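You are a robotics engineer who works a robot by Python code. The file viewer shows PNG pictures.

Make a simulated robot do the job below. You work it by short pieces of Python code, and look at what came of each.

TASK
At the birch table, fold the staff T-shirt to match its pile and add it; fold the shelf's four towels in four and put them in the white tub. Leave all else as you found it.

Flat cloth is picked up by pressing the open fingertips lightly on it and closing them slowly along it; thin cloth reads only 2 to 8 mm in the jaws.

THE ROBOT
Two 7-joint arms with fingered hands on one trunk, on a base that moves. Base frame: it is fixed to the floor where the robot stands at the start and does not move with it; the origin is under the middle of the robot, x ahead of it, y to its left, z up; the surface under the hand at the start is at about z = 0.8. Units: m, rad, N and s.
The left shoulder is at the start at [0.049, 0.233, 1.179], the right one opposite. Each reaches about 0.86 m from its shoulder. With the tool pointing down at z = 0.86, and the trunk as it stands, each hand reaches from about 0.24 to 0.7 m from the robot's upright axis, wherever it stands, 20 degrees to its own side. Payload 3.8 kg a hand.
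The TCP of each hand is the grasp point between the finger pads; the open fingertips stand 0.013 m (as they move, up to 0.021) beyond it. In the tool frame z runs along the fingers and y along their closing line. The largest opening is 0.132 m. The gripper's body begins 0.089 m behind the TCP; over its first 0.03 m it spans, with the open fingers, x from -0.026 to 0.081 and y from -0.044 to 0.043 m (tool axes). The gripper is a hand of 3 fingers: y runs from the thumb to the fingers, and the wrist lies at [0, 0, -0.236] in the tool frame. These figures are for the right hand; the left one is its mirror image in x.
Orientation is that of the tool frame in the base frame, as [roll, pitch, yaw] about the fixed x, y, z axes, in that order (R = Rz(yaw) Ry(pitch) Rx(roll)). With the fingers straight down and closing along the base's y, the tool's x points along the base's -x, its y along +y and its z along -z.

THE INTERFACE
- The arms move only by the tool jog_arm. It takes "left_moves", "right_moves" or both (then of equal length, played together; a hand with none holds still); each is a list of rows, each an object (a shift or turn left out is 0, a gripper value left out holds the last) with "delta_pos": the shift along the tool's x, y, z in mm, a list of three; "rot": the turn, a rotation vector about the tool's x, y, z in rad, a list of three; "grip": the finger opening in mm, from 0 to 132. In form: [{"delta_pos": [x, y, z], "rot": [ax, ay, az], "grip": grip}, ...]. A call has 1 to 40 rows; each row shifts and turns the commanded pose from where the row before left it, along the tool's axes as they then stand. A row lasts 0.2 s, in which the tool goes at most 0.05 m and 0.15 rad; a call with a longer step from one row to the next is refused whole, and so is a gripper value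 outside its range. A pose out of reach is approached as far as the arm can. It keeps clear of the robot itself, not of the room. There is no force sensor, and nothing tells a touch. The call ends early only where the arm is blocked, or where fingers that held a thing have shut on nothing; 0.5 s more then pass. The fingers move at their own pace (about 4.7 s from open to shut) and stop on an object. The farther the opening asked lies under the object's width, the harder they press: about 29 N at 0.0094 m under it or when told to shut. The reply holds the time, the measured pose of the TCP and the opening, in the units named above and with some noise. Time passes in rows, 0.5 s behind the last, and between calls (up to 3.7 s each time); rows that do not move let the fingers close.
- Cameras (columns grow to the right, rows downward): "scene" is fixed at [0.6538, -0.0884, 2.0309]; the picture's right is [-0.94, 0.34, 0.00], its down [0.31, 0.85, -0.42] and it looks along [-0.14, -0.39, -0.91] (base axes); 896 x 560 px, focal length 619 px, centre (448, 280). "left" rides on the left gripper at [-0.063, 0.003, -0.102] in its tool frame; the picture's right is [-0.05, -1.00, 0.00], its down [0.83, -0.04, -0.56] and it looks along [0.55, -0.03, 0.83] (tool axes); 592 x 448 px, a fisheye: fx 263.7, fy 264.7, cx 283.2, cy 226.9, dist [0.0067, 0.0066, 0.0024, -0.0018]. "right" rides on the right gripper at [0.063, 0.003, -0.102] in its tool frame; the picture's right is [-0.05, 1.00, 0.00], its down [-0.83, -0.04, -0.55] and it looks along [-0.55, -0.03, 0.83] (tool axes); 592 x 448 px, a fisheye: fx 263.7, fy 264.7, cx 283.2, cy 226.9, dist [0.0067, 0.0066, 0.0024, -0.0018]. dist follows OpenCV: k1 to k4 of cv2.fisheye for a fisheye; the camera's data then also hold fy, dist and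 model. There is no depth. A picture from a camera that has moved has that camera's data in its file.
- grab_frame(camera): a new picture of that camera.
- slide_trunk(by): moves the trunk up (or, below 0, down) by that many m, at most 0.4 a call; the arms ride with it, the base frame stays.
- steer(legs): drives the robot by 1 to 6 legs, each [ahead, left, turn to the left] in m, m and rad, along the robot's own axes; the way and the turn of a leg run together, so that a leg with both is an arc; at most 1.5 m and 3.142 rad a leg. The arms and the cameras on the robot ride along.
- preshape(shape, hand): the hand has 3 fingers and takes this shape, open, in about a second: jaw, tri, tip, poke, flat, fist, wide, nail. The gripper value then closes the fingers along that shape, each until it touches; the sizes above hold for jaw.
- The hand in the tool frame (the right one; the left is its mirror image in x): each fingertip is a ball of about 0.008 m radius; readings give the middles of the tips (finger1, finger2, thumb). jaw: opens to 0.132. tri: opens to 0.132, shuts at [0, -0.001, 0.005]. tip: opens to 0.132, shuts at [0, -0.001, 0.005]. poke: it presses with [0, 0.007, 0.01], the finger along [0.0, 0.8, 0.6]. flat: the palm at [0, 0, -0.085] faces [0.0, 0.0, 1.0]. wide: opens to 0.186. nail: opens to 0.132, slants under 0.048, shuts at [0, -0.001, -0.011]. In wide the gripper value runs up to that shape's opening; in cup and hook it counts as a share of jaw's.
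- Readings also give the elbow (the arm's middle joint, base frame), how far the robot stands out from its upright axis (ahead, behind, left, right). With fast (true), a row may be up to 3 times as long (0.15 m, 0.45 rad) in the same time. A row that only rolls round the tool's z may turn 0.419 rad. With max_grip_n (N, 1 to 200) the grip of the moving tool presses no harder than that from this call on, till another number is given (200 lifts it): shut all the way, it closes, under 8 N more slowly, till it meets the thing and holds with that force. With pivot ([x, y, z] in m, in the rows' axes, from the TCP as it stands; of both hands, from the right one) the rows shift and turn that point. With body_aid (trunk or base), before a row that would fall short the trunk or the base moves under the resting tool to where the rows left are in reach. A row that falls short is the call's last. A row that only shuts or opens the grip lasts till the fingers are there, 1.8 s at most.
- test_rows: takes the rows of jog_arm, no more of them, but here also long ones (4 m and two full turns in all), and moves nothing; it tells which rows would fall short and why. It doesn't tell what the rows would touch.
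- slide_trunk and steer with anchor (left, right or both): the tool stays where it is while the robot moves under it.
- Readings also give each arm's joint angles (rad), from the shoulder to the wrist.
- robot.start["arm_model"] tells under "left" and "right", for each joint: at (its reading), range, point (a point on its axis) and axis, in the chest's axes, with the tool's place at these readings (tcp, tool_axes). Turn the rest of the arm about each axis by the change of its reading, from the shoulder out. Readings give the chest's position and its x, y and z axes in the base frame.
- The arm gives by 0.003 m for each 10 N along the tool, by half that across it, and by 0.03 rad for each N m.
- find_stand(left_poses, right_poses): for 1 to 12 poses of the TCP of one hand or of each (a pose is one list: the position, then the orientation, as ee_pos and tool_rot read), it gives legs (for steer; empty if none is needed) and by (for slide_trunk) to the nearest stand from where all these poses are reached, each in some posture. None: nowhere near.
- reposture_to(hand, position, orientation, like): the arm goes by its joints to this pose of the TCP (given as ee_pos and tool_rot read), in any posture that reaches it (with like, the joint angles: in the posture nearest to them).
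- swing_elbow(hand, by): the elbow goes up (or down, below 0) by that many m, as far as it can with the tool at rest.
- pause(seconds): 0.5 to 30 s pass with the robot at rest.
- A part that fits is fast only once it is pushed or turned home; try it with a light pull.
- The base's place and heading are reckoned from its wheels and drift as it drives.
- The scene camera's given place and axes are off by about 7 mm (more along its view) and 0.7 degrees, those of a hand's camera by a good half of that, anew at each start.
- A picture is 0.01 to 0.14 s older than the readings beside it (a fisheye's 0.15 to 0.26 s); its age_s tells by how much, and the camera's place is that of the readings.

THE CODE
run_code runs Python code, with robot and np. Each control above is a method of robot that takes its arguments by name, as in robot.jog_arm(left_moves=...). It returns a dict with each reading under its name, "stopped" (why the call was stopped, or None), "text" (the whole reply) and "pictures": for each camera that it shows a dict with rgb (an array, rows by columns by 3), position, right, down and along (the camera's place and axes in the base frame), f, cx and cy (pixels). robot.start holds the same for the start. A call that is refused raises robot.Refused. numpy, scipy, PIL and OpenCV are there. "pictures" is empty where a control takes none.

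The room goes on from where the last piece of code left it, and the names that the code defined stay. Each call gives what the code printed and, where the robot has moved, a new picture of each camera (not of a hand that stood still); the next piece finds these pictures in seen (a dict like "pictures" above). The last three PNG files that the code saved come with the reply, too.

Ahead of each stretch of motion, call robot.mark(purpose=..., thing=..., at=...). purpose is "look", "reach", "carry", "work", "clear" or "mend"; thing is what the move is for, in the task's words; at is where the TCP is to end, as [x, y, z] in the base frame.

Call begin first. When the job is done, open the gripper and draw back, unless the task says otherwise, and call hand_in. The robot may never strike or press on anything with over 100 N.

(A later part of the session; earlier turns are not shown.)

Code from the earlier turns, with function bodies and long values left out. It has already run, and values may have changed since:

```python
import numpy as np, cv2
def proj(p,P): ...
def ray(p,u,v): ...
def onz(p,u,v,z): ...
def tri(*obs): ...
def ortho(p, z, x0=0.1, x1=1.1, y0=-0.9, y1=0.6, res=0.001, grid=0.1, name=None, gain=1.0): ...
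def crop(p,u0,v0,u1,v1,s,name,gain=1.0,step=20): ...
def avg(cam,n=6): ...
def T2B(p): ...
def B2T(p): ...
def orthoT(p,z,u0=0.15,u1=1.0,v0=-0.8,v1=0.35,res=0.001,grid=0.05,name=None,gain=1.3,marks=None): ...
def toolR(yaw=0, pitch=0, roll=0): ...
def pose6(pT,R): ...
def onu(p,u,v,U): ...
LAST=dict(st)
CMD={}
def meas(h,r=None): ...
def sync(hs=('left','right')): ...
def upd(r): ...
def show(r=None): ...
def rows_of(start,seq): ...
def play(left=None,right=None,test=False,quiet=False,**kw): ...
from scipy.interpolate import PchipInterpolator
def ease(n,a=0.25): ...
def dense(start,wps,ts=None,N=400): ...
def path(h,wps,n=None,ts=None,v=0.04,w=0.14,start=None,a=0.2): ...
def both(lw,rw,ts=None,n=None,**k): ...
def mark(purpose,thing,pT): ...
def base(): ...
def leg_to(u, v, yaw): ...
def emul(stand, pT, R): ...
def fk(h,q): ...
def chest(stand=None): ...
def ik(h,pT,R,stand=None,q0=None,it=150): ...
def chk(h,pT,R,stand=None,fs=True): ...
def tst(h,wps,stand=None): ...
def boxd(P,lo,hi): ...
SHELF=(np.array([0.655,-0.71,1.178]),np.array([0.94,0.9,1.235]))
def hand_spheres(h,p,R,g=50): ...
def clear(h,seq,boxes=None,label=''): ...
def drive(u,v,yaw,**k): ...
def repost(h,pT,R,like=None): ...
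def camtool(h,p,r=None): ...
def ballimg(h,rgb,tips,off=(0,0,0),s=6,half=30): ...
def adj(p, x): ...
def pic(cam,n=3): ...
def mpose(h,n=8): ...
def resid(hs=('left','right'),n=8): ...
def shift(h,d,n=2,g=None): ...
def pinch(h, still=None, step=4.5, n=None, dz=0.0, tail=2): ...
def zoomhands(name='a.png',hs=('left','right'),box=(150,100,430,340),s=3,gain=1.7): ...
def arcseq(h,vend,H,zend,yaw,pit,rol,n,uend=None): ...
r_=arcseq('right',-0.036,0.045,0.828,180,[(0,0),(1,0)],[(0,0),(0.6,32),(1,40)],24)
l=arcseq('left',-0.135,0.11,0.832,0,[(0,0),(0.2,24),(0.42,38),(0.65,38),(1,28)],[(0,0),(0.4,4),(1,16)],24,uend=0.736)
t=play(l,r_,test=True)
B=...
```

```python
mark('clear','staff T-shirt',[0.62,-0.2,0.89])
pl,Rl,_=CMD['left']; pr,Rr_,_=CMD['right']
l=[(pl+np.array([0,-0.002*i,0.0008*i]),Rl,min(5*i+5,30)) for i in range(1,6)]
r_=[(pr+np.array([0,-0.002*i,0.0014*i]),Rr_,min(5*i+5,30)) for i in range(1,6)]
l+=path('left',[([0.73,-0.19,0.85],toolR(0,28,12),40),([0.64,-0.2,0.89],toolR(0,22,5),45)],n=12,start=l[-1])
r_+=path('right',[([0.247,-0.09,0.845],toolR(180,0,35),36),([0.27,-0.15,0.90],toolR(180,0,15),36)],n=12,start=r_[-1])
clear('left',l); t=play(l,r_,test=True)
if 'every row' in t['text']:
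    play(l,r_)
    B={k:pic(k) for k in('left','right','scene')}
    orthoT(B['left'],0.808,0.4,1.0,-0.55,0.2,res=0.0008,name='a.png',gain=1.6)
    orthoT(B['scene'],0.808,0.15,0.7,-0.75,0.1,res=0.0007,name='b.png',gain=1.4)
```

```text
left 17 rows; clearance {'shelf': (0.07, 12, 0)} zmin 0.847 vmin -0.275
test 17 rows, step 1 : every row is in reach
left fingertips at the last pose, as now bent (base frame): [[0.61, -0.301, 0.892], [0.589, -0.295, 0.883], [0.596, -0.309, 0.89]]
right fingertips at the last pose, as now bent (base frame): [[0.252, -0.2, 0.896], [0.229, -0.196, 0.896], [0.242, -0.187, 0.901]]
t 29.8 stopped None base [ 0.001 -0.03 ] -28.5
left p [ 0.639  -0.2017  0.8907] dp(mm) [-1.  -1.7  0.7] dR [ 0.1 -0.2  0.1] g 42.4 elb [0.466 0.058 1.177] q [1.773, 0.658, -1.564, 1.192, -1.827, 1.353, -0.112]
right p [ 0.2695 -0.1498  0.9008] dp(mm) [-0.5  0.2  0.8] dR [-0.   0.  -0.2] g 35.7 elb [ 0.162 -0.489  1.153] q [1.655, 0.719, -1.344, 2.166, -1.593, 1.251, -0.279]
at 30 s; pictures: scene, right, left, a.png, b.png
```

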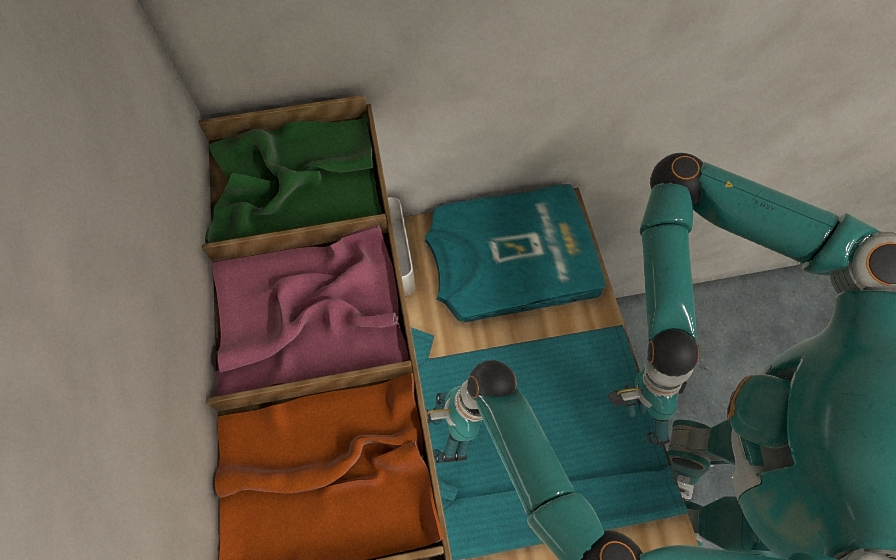

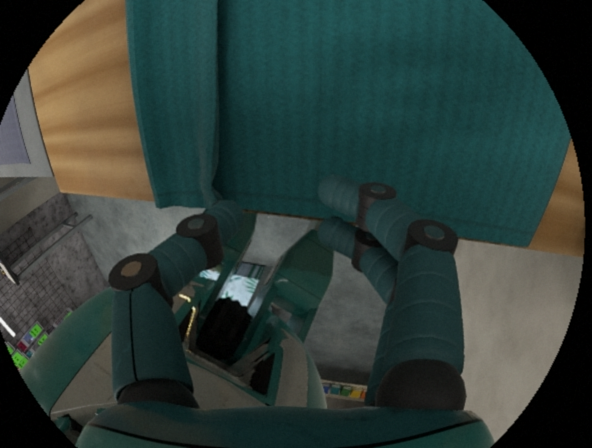

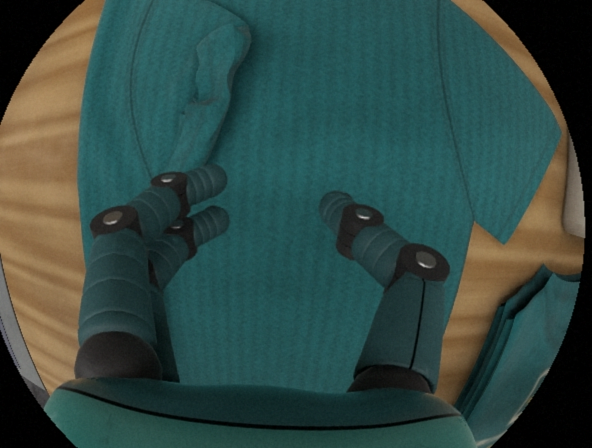

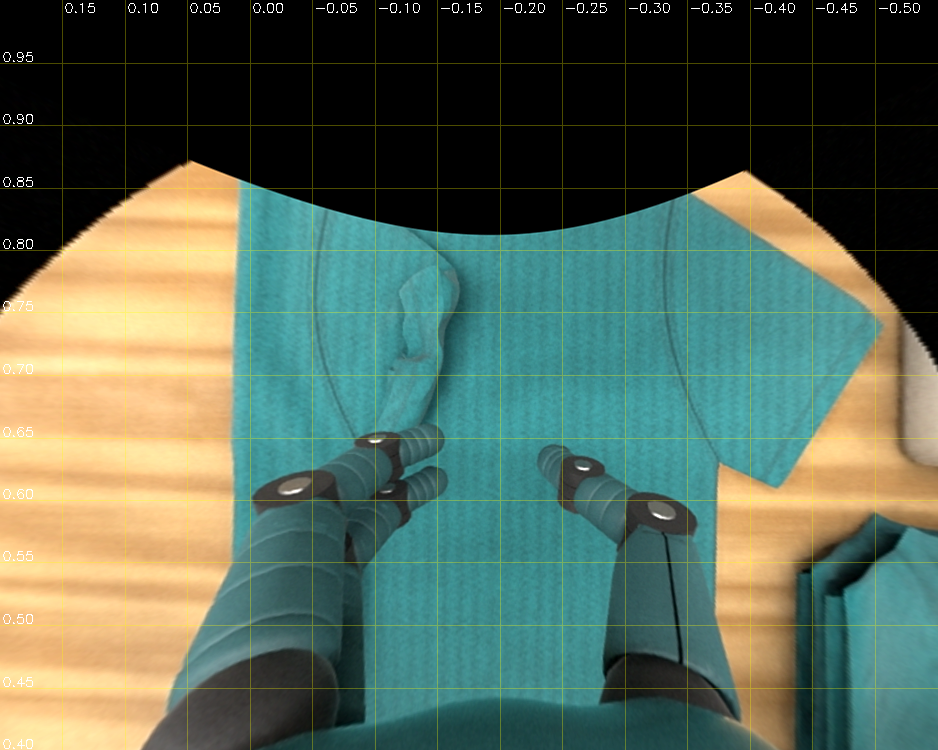

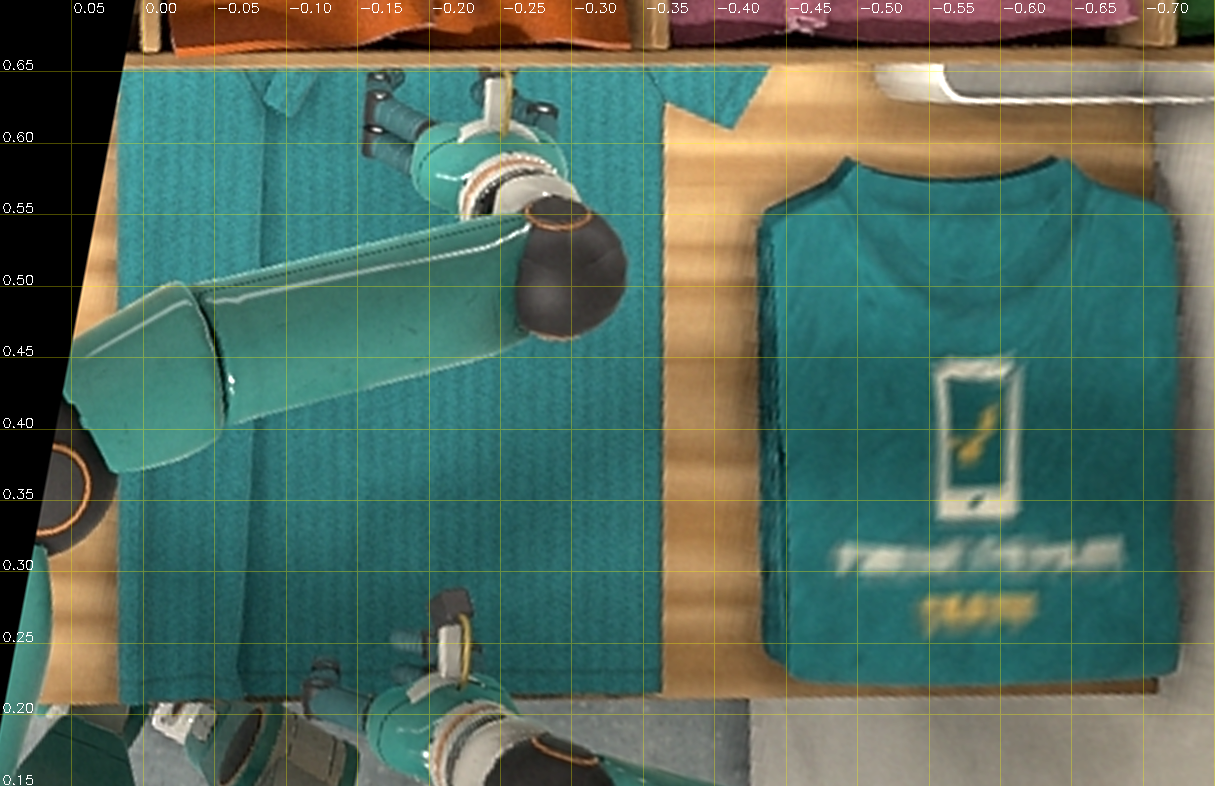

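```python
p=pic('left',5)
crop(p,130,0,290,190,6,'a.png',2.0,10)
p2=pic('right',5)
crop(p2,100,0,300,230,5,'b.png',2.0,10)
```

```text
at 30 s; pictures: a.png, b.png
```

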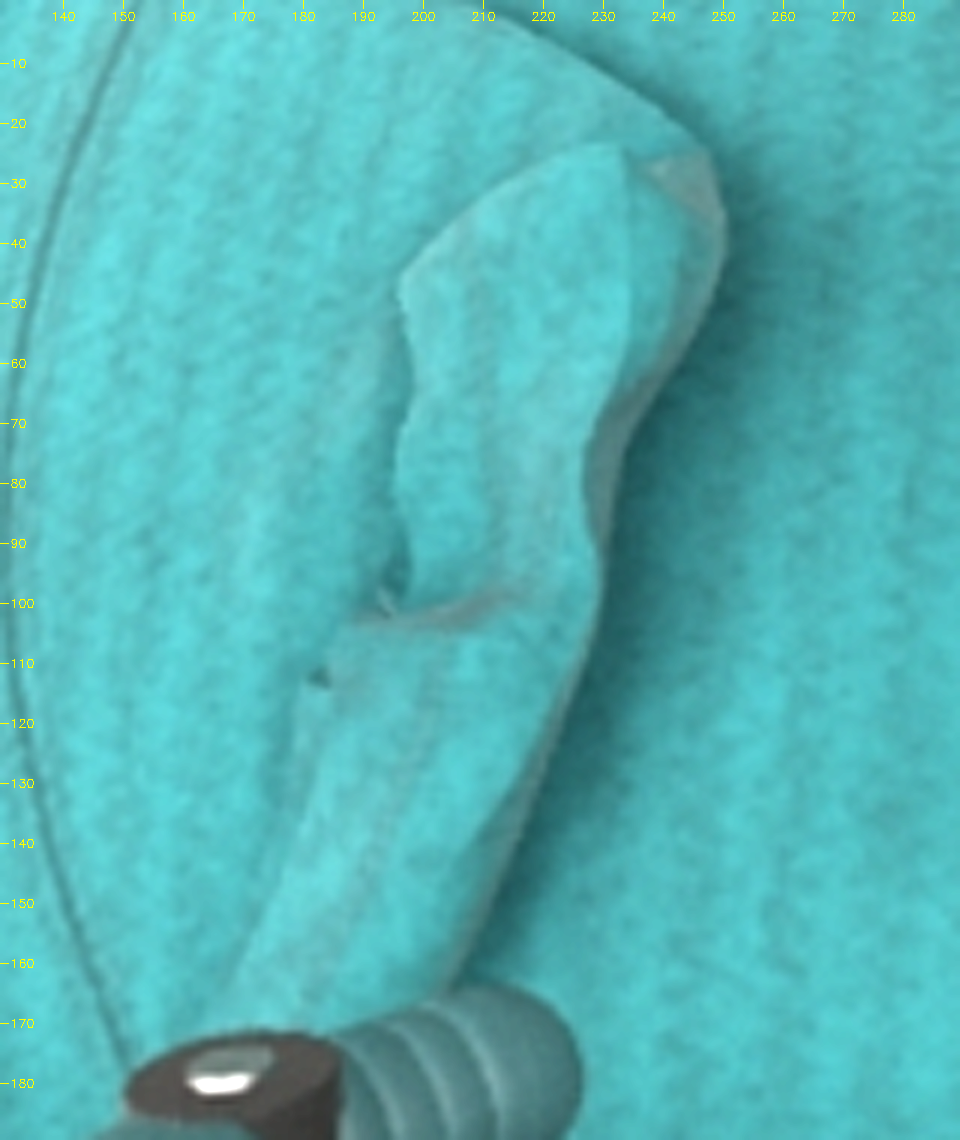

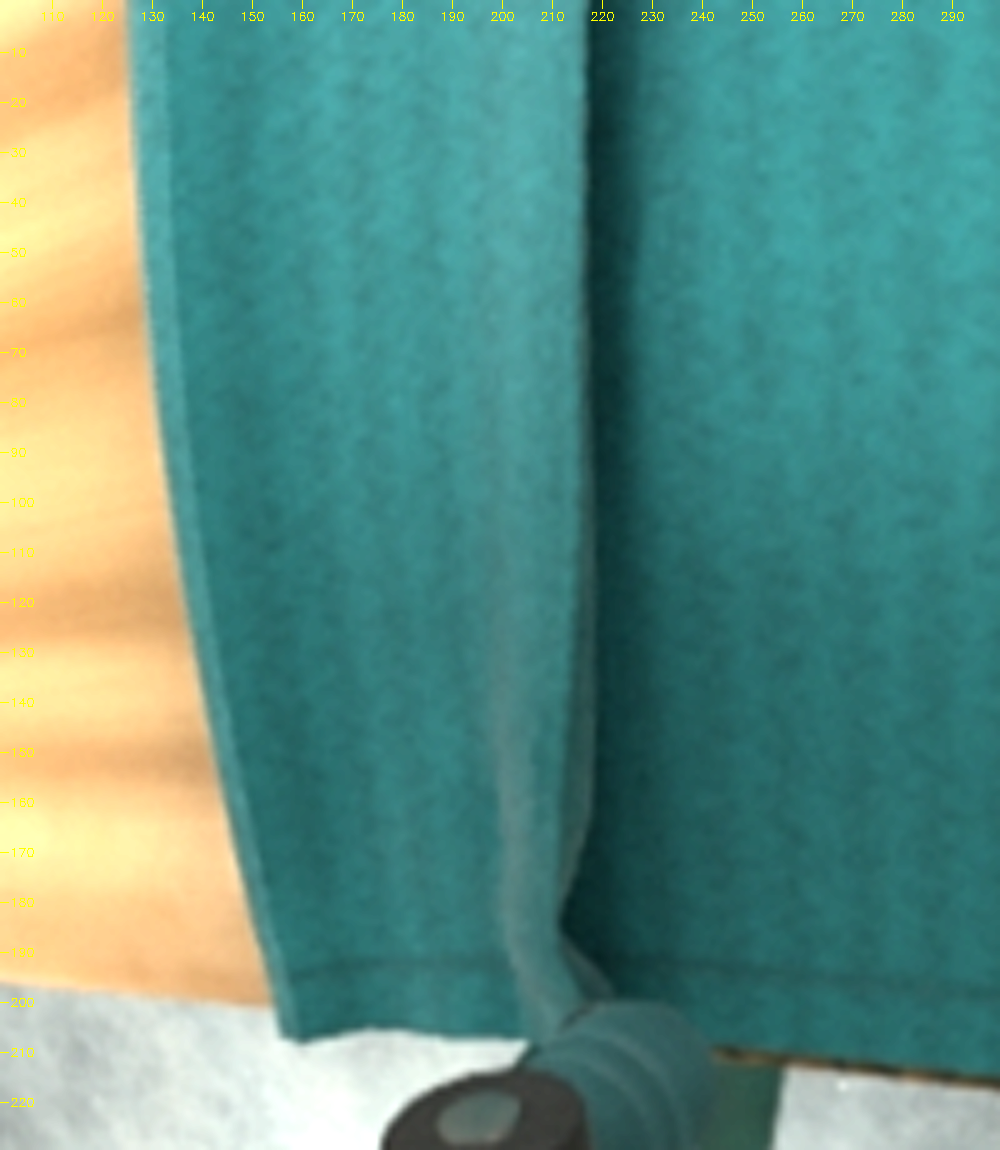

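```python
def tips(g):
    y=g/2000+0.0083
    return np.array([[0.012,y,0.0047],[-0.012,y,0.0047],[0,-y,0.004]])
def low(R,g): return (tips(g)@R.T)[:,2].min()-0.008
def at(u,v,zb,R,g): return (np.array([u,v,zb-low(R,g)]),R,g)
R1=toolR(0,15,0); R2=toolR(0,22,-10)
l=path('left',[at(0.70,-0.11,0.85,R1,30),at(0.735,-0.09,0.822,R1,25)],n=8)
l+=path('left',[at(0.735,-0.11,0.811,R1,25),at(0.737,-0.17,0.811,toolR(0,18,-5),25),at(0.74,-0.235,0.812,R2,25),at(0.72,-0.27,0.84,toolR(0,24,-12),30),at(0.62,-0.24,0.88,toolR(0,20,-5),36)],n=20,start=l[-1])
clear('left',l); t=play(l,test=True)
if 'every row' in t['text']:
    mark('work','staff T-shirt',[0.74,-0.235,0.826]); play(l)
    B={k:pic(k) for k in('left','scene')}
    orthoT(B['left'],0.808,0.4,1.0,-0.55,0.2,res=0.0008,name='a.png',gain=1.6)
```

```text
left 28 rows; clearance {'shelf': (0.043, 4, 0)} zmin 0.849 vmin -0.315
test 28 rows, step 1 : every row is in reach
left fingertips at the last pose, as now bent (base frame): [[0.589, -0.313, 0.895], [0.567, -0.31, 0.886], [0.568, -0.372, 0.897]]
t 35.8 stopped None base [ 0.001 -0.03 ] -28.5
left p [ 0.6189 -0.242   0.8987] dp(mm) [-1.1 -2.  -0.1] dR [-0.2 -0.3  0.1] g 34.0 elb [0.466 0.061 1.184] q [1.789, 0.675, -1.553, 1.255, -1.784, 1.218, -0.017]
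right p [ 0.2696 -0.1499  0.9003] dp(mm) [-0.4  0.1  0.3] dR [-0.   0.1 -0.2] g 35.7 elb [ 0.162 -0.489  1.152] q [1.653, 0.719, -1.344, 2.164, -1.593, 1.25, -0.283]
at 36 s; pictures: scene, left, a.png
```

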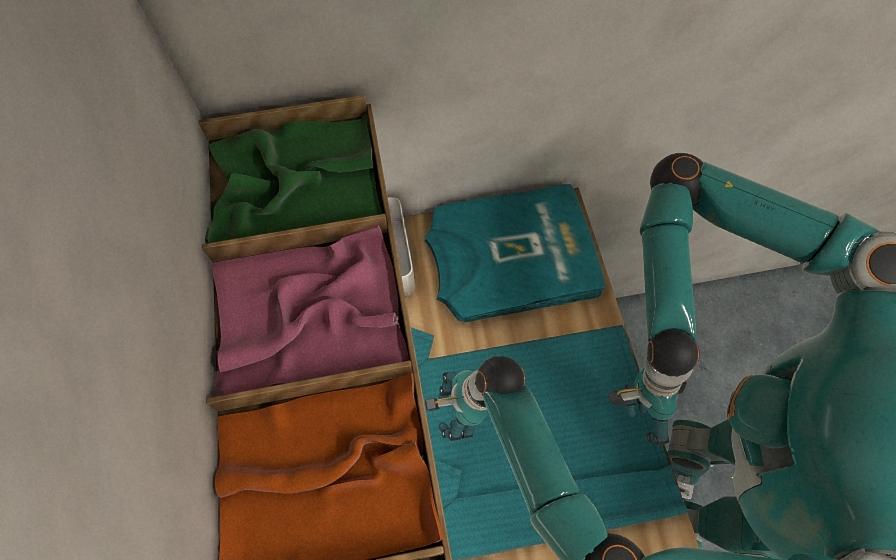

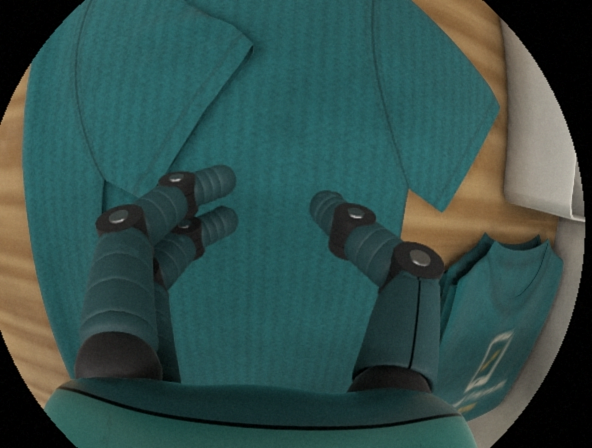

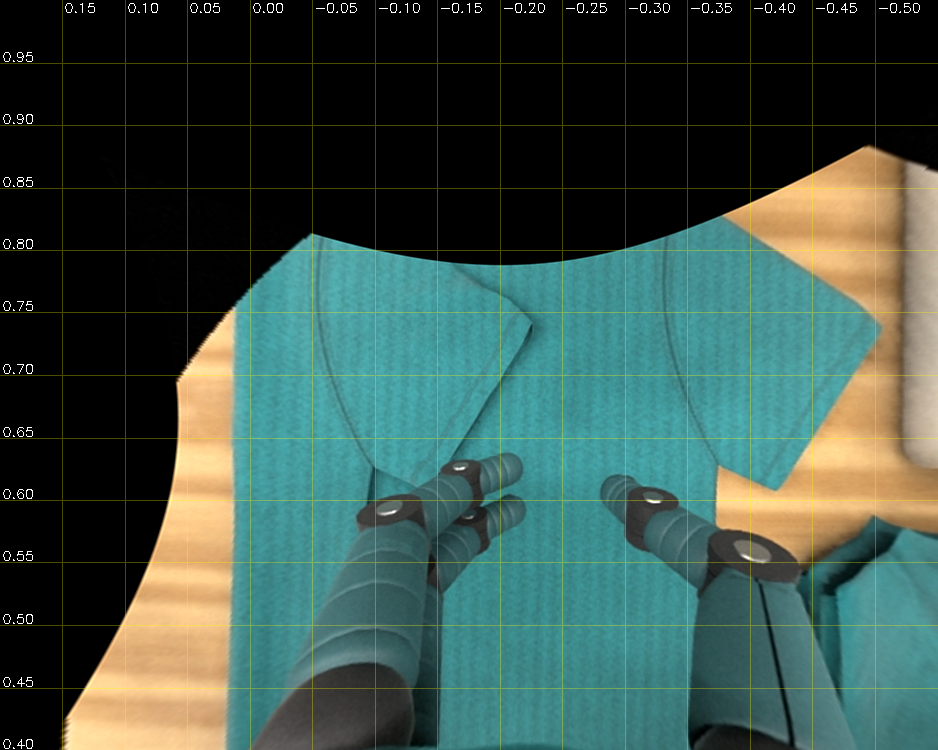

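```python
TUB=(np.array([0.628,-0.71,0.8]),np.array([0.93,-0.522,0.918]))
mark('reach','staff T-shirt',[0.73,-0.445,0.85])
r=drive(0,-0.22,28)
if not r['stopped']:
    r_=path('right',[([0.45,-0.25,0.90],toolR(190,10),36),([0.63,-0.41,0.88],toolR(180,15),36),([0.728,-0.44,0.845],toolR(180,6),36)],n=22)
    l=path('left',[([0.40,0.03,0.90],toolR(25,10),36),([0.28,-0.22,0.89],toolR(5,0,-10),36),([0.243,-0.33,0.845],toolR(0,0,-3),36)],n=22)
    n=max(len(l),len(r_)); clear('right',r_,{'shelf':SHELF,'tub':TUB}); t=play(l,r_,test=True)
    if 'every row' in t['text']:
        play(l,r_)
        B={k:pic(k) for k in('left','right','scene')}
        orthoT(B['right'],0.803,0.55,0.92,-0.6,-0.2,res=0.0005,name='a.png',gain=1.6)
        orthoT(B['left'],0.803,0.18,0.42,-0.5,-0.15,res=0.0005,name='b.png',gain=1.6)
```

```text
t 39.0 stopped None base [ 0.001 -0.218] 30.1
left p [0.5063 0.197  0.8987] dp(mm) [0. 0. 0.] dR [0. 0. 0.] g 34.1 elb [0.168 0.225 1.184] q [1.789, 0.67, -1.55, 1.241, -1.772, 1.222, -0.033]
right p [ 0.2445 -0.0526  0.9003] dp(mm) [0. 0. 0.] dR [0. 0. 0.] g 35.7 elb [ 0.477 -0.322  1.152] q [1.653, 0.717, -1.344, 2.164, -1.593, 1.25, -0.283]
 right 22 rows; clearance {'shelf': (0.041, 18, 0), 'tub': (0.029, 21, 5)} zmin 0.875 vmin -0.493
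test 22 rows, step 1 : every row is in reach
left fingertips at the last pose, as now bent (base frame): [[0.201, -0.342, 0.838], [0.177, -0.338, 0.837], [0.18, -0.392, 0.842]]
right fingertips at the last pose, as now bent (base frame): [[0.654, -0.581, 0.841], [0.63, -0.577, 0.839], [0.65, -0.527, 0.841]]
t 44.0 stopped None base [ 0.001 -0.218] 30.1
left p [ 0.2423 -0.3295  0.8445] dp(mm) [-0.7  0.5 -0.5] dR [0.2 0.  0. ] g 34.1 elb [ 0.249 -0.027  1.151] q [1.932, -0.166, -1.508, 1.655, -1.646, 1.288, 0.126]
right p [ 0.728  -0.4396  0.8456] dp(mm) [0.  0.4 0.6] dR [ 0.2 -0.1  0. ] g 35.7 elb [ 0.445 -0.558  1.176] q [1.363, 1.445, -1.443, 1.183, -1.384, 1.127, -1.018]
at 44 s; pictures: scene, right, left, a.png, b.png
```

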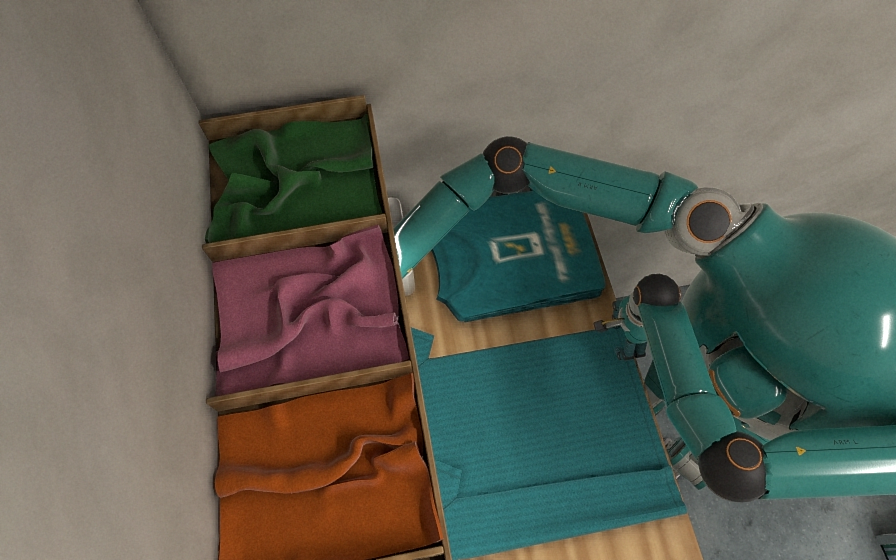

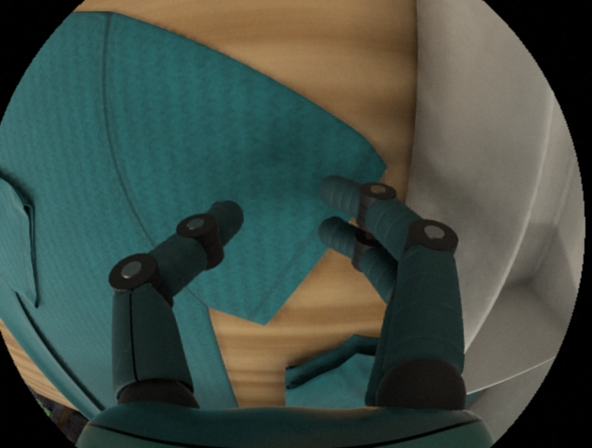

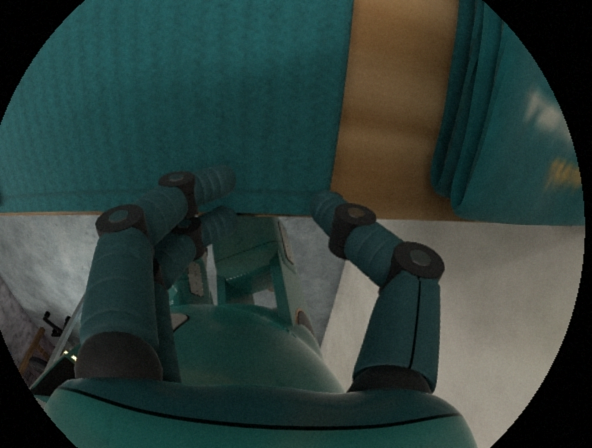

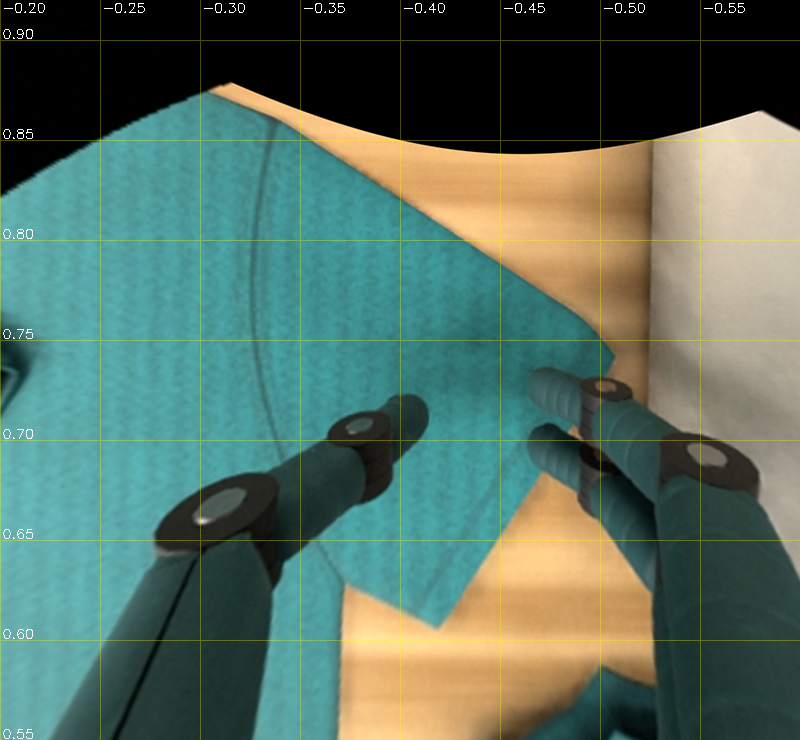

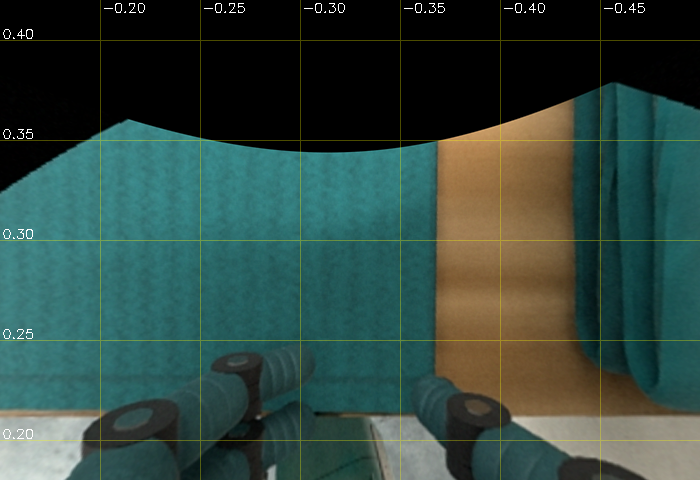

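```python
mark('reach','staff T-shirt',[0.728,-0.451,0.8145])
r_=path('right',[([0.728,-0.451,0.826],toolR(180,0),36),([0.728,-0.451,0.8145],toolR(180,0),36)],n=8)
l=path('left',[([0.243,-0.335,0.826],toolR(0,0),36),([0.243,-0.335,0.8145],toolR(0,0),36)],n=8)
play(l,r_)
```

```text
t 45.9 stopped None base [ 0.001 -0.218] 30.1
left p [ 0.2425 -0.3345  0.8154] dp(mm) [-0.5  0.5  0.9] dR [-0.1 -0.   0.1] g 34.6 elb [ 0.245 -0.048  1.138] q [1.913, -0.239, -1.567, 1.562, -1.655, 1.285, 0.108]
right p [ 0.728  -0.4503  0.8155] dp(mm) [0.  0.7 1. ] dR [ 0. -0. -0.] g 36.0 elb [ 0.458 -0.533  1.149] q [1.321, 1.326, -1.435, 0.948, -1.297, 1.211, -1.175]
at 46 s; pictures: scene, right, left
```

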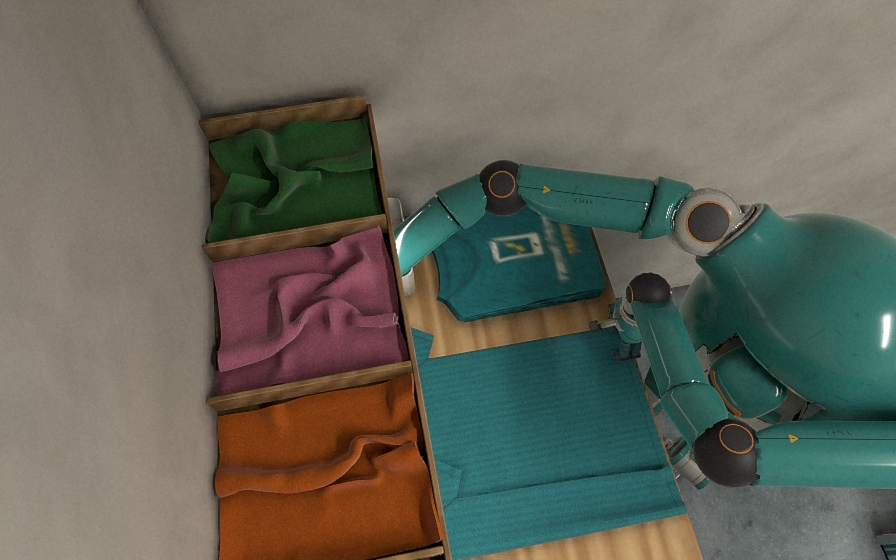

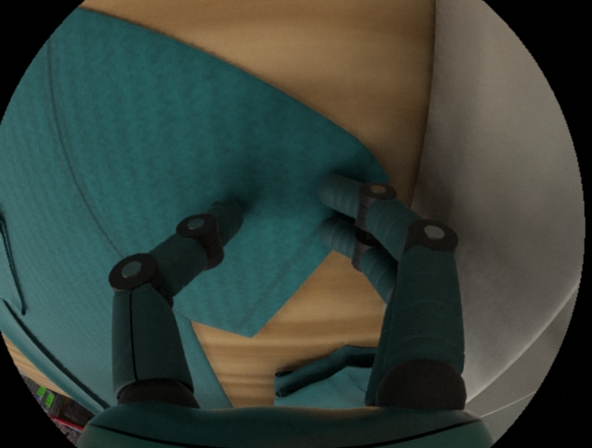

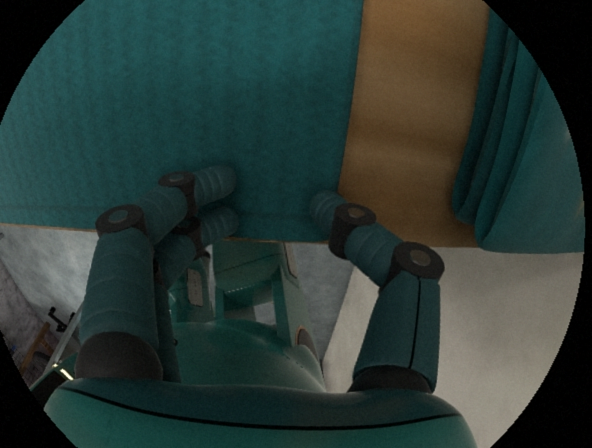

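```python
def press_pinch(h,still,dz=-0.0015,n=8):
    a=shift(h,[0,0,dz],1); old=CMD[h]; CMD[h]=a[-1]; b=pinch(h,still,n=n); CMD[h]=old; return a+b
mark('work','staff T-shirt',[0.728,-0.434,0.813])
play(press_pinch('left',+1),press_pinch('right',-1))
print(LAST['left_fingertips'],LAST['right_fingertips'])
zoomhands()
```

```text
t 48.6 stopped None base [ 0.001 -0.218] 30.1
left p [ 0.2421 -0.3175  0.8136] dp(mm) [-0.9  0.5  0.6] dR [0. 0. 0.] g 7.5 elb [ 0.247 -0.033  1.14 ] q [1.906, -0.19, -1.585, 1.623, -1.667, 1.274, 0.122]
right p [ 0.7282 -0.4335  0.8139] dp(mm) [0.2 0.5 0.9] dR [ 0.   0.1 -0. ] g 1.1 elb [ 0.461 -0.525  1.147] q [1.335, 1.302, -1.436, 0.955, -1.312, 1.215, -1.138]
[[-0.0118, 0.0067, 0.0031], [0.0124, 0.0072, 0.0033], [0.0003, -0.0036, -0.0001]] [[0.012, 0.0013, 0.0019], [-0.0128, 0.0047, 0.0032], [-0.0005, 0.0003, -0.001]]
at 49 s; pictures: scene, right, left, a.png
```

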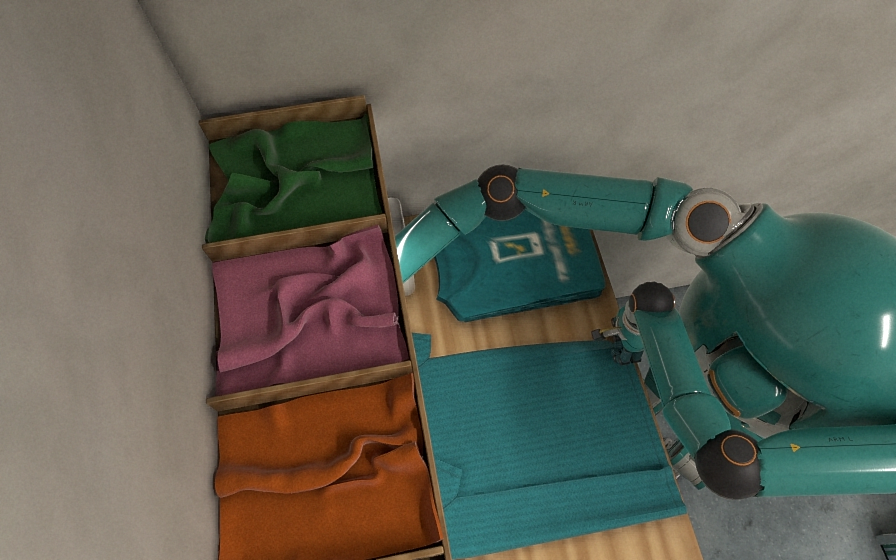

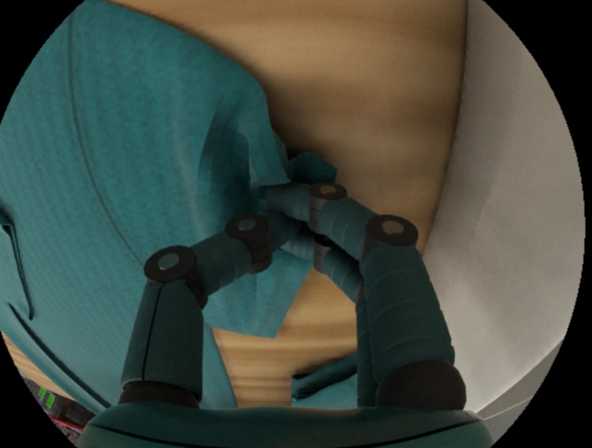

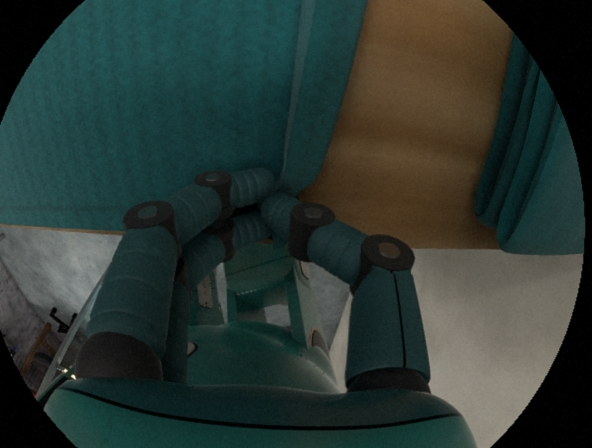

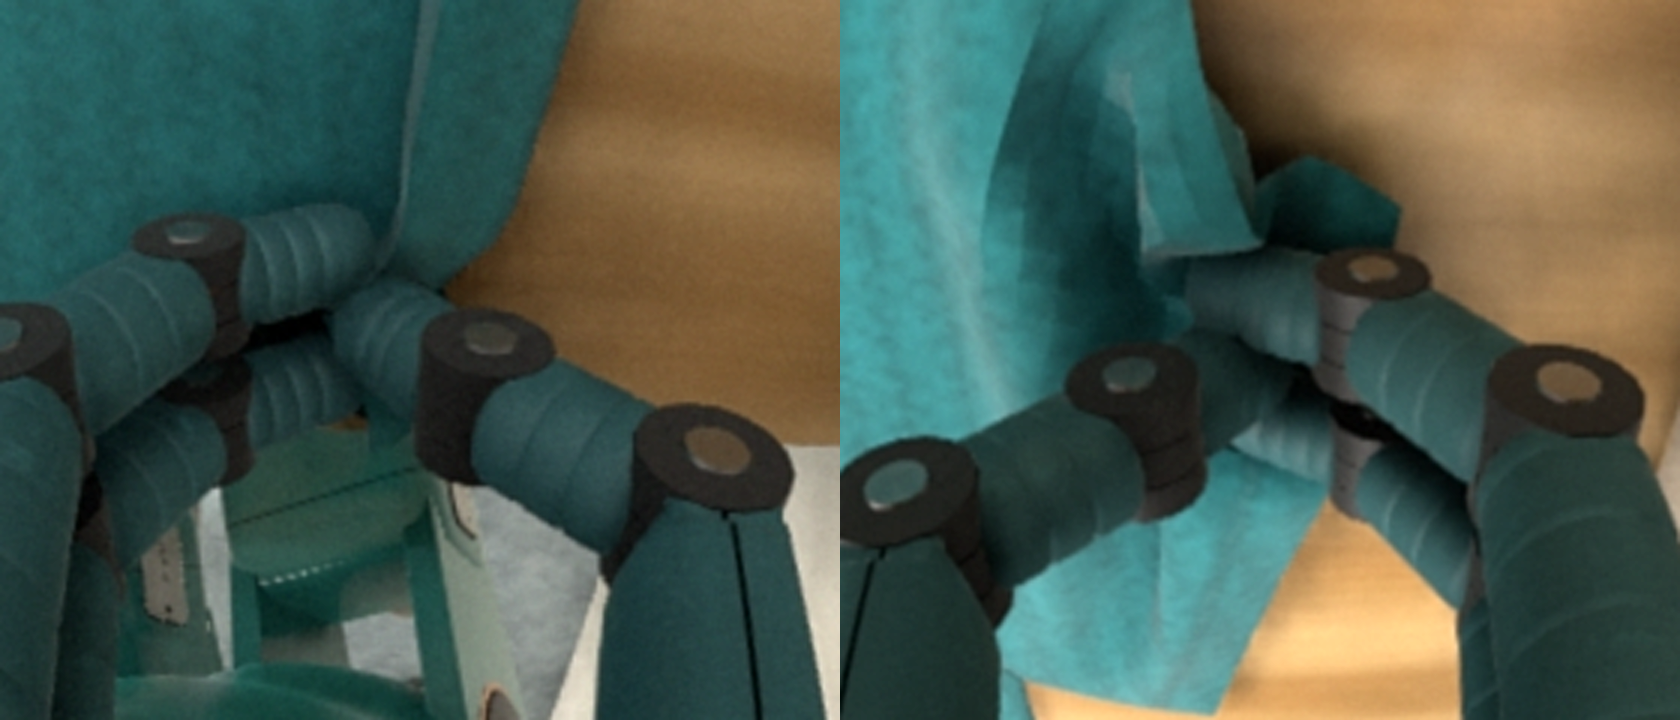

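```python
r_=arcseq('right',-0.097,0.11,0.834,180,[(0,0),(0.2,24),(0.42,38),(0.65,38),(1,28)],[(0,0),(0.4,-4),(1,-16)],24,uend=0.728)
l=arcseq('left',-0.212,0.045,0.828,0,[(0,0),(1,0)],[(0,0),(0.6,-32),(1,-40)],24)
clear('right',r_,{'shelf':SHELF,'tub':TUB}); t=play(l,r_,test=True)
mark('work','staff T-shirt',r_[-1][0])
play(l[:6],r_[:6]); zoomhands()
```

```text
right 24 rows; clearance {'shelf': (0.044, 5, 0), 'tub': (0.035, 0, 6)} zmin 0.848 vmin -0.487
test 24 rows, step 1 : every row is in reach
left fingertips at the last pose, as now bent (base frame): [[0.217, -0.248, 0.821], [0.193, -0.244, 0.821], [0.204, -0.251, 0.83]]
right fingertips at the last pose, as now bent (base frame): [[0.713, -0.217, 0.838], [0.692, -0.22, 0.828], [0.701, -0.215, 0.835]]
t 50.3 stopped None base [ 0.001 -0.218] 30.1
left p [ 0.2427 -0.3069  0.8415] dp(mm) [-0.3  0.2 -0.4] dR [ 0.1 -0.1  0.2] g 6.9 elb [0.247 0.041 1.139] q [1.822, 0.028, -1.541, 1.85, -1.758, 1.115, 0.131]
right p [ 0.7279 -0.3983  0.883 ] dp(mm) [-0.1  1.   1. ] dR [ 0.3 -0.  -0. ] g 0.7 elb [ 0.426 -0.584  1.207] q [1.429, 1.569, -1.497, 1.611, -1.829, 0.946, -0.511]
at 51 s; pictures: scene, right, left, a.png
```

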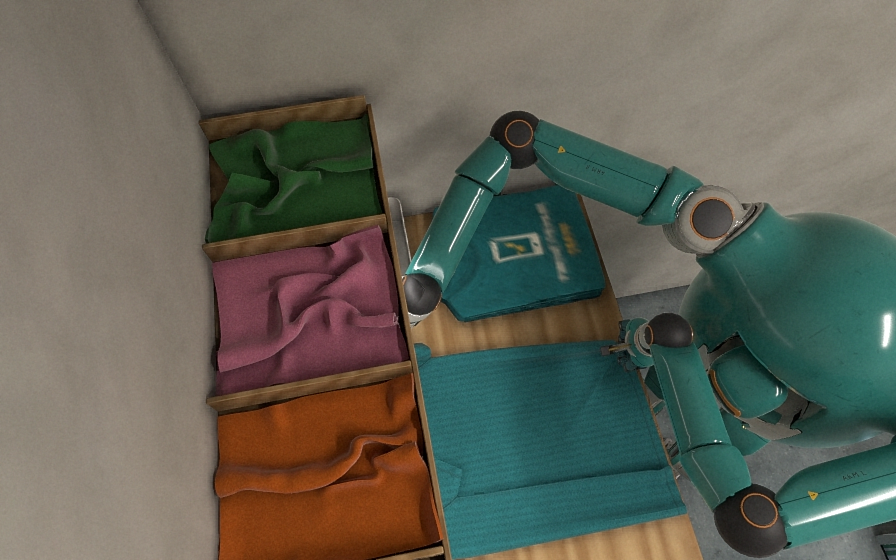

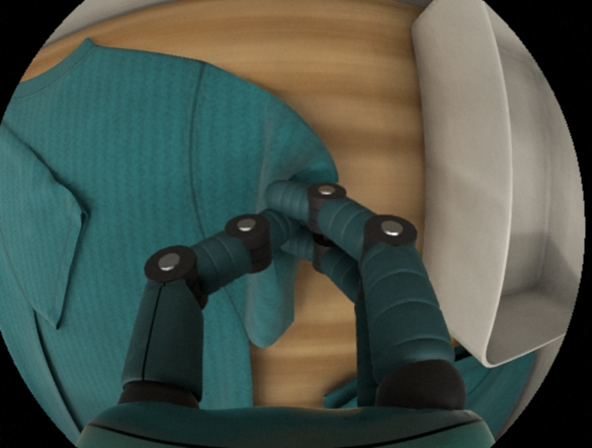

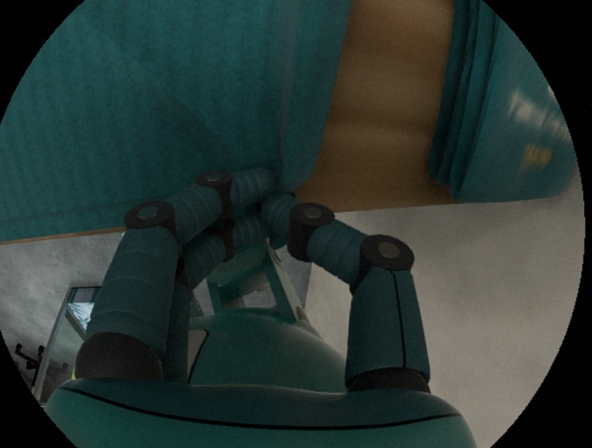

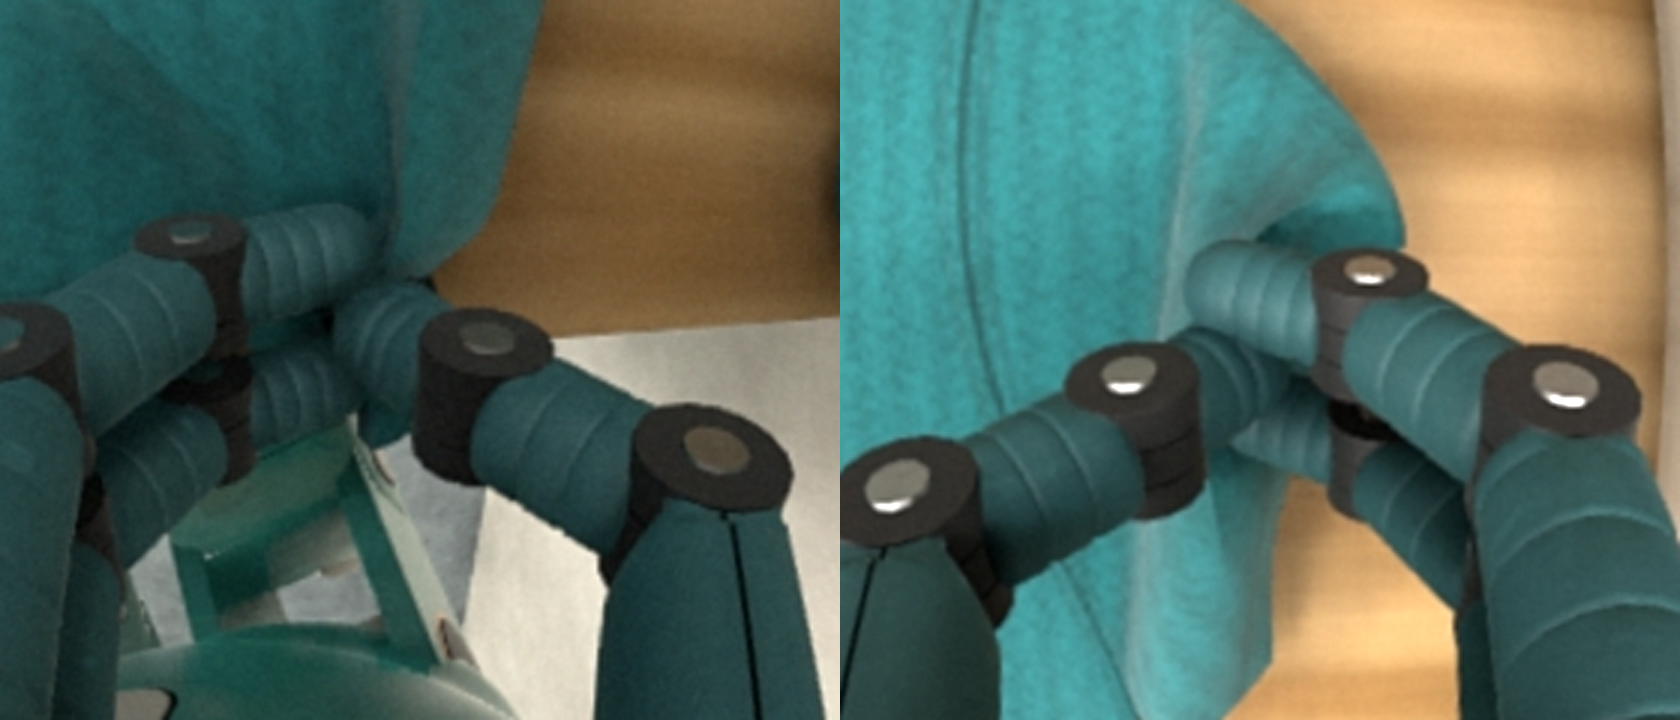

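```python
rest_l=l[6:]
p=pic('right',5)
orthoT(p,0.808,0.55,0.95,-0.6,-0.2,res=0.0004,name='a.png',gain=1.7)
crop(p,200,80,380,360,4,'b.png',1.8,10)
s=pic('scene',5); crop(s,400,310,470,380,10,'c.png',1.6,10)
```

```text
at 51 s; pictures: a.png, b.png, c.png
```

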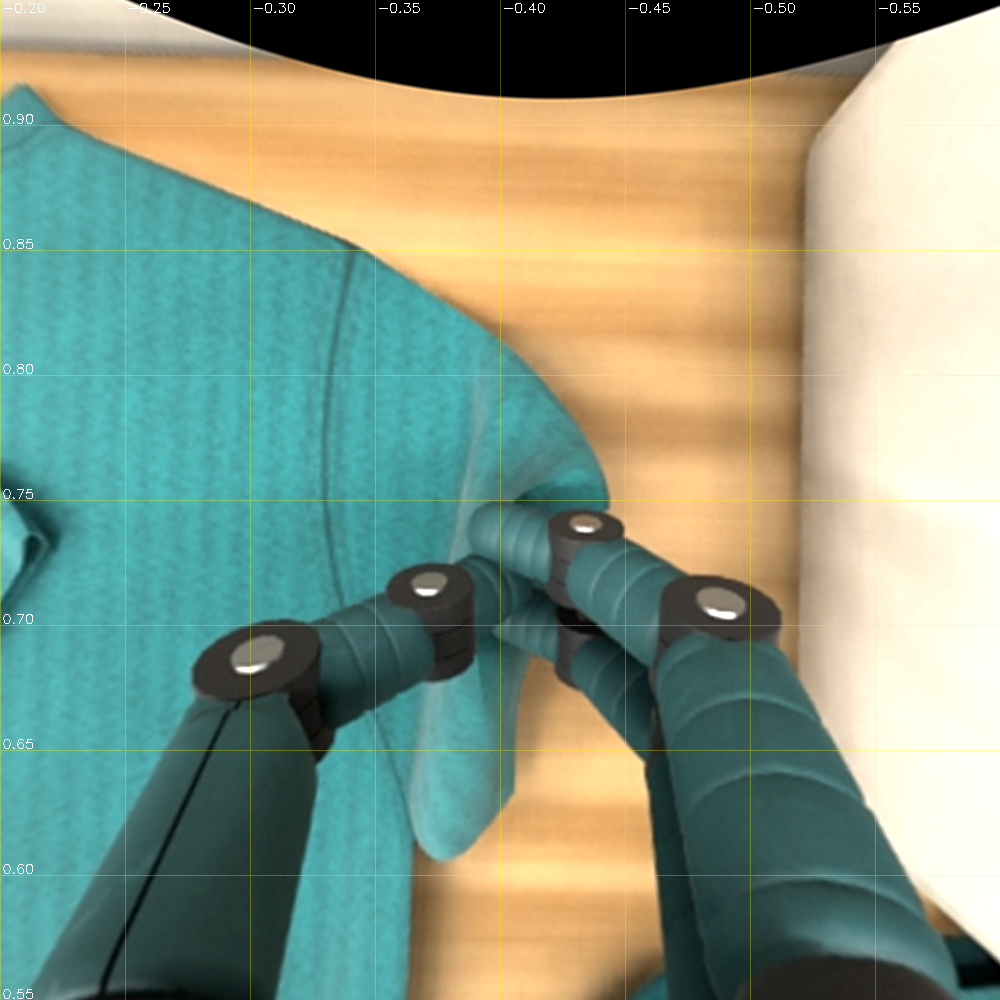

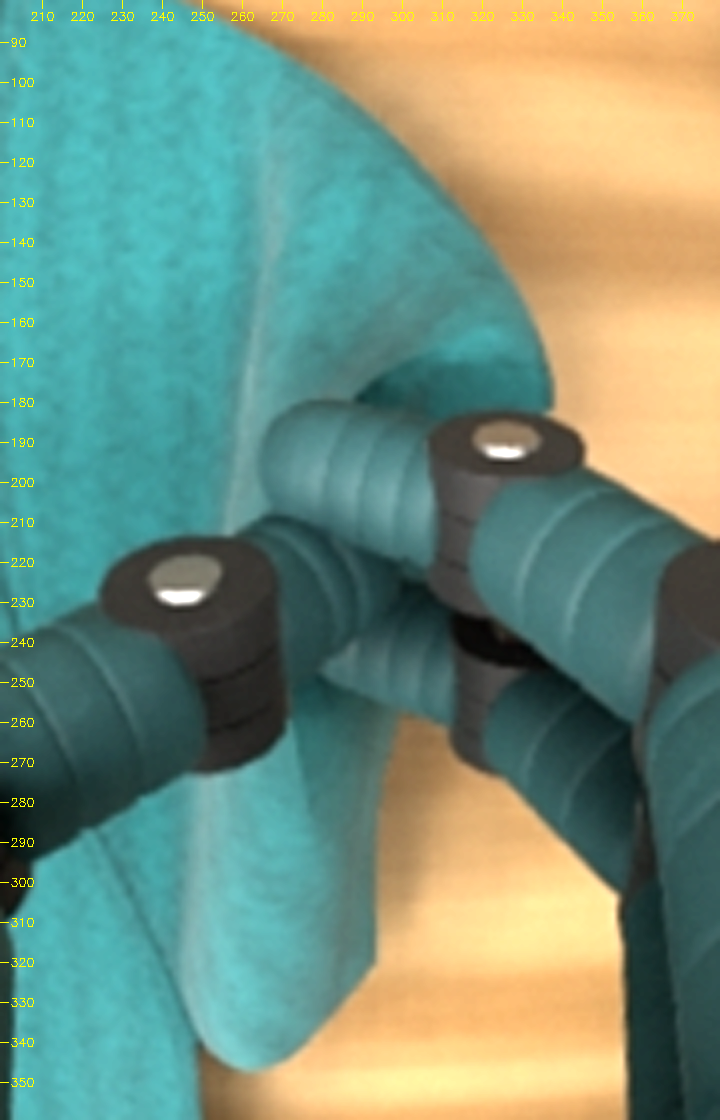

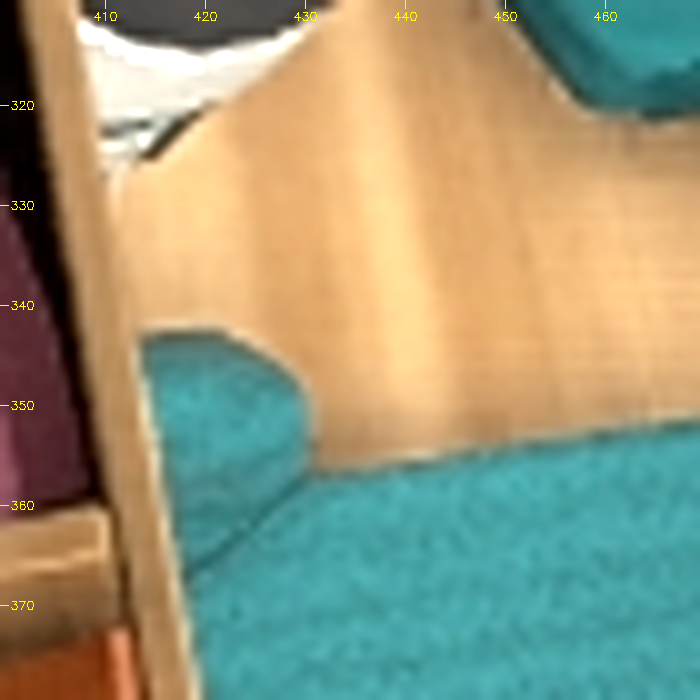

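```python
play(l[6:10],r_[6:10])
```

```text
t 52.0 stopped None base [ 0.001 -0.218] 30.1
left p [ 0.2428 -0.2808  0.861 ] dp(mm) [-0.2  0.2 -0.2] dR [0.2 0.1 0.2] g 6.8 elb [0.231 0.112 1.127] q [1.733, 0.234, -1.51, 2.014, -1.801, 0.995, 0.072]
right p [ 0.7279 -0.3163  0.9256] dp(mm) [-0.1 -0.   0.4] dR [ 0.1 -0.2 -0.2] g 0.4 elb [ 0.446 -0.551  1.207] q [1.536, 1.464, -1.497, 1.791, -2.196, 1.121, -0.136]
at 52 s; pictures: scene, right, left
```

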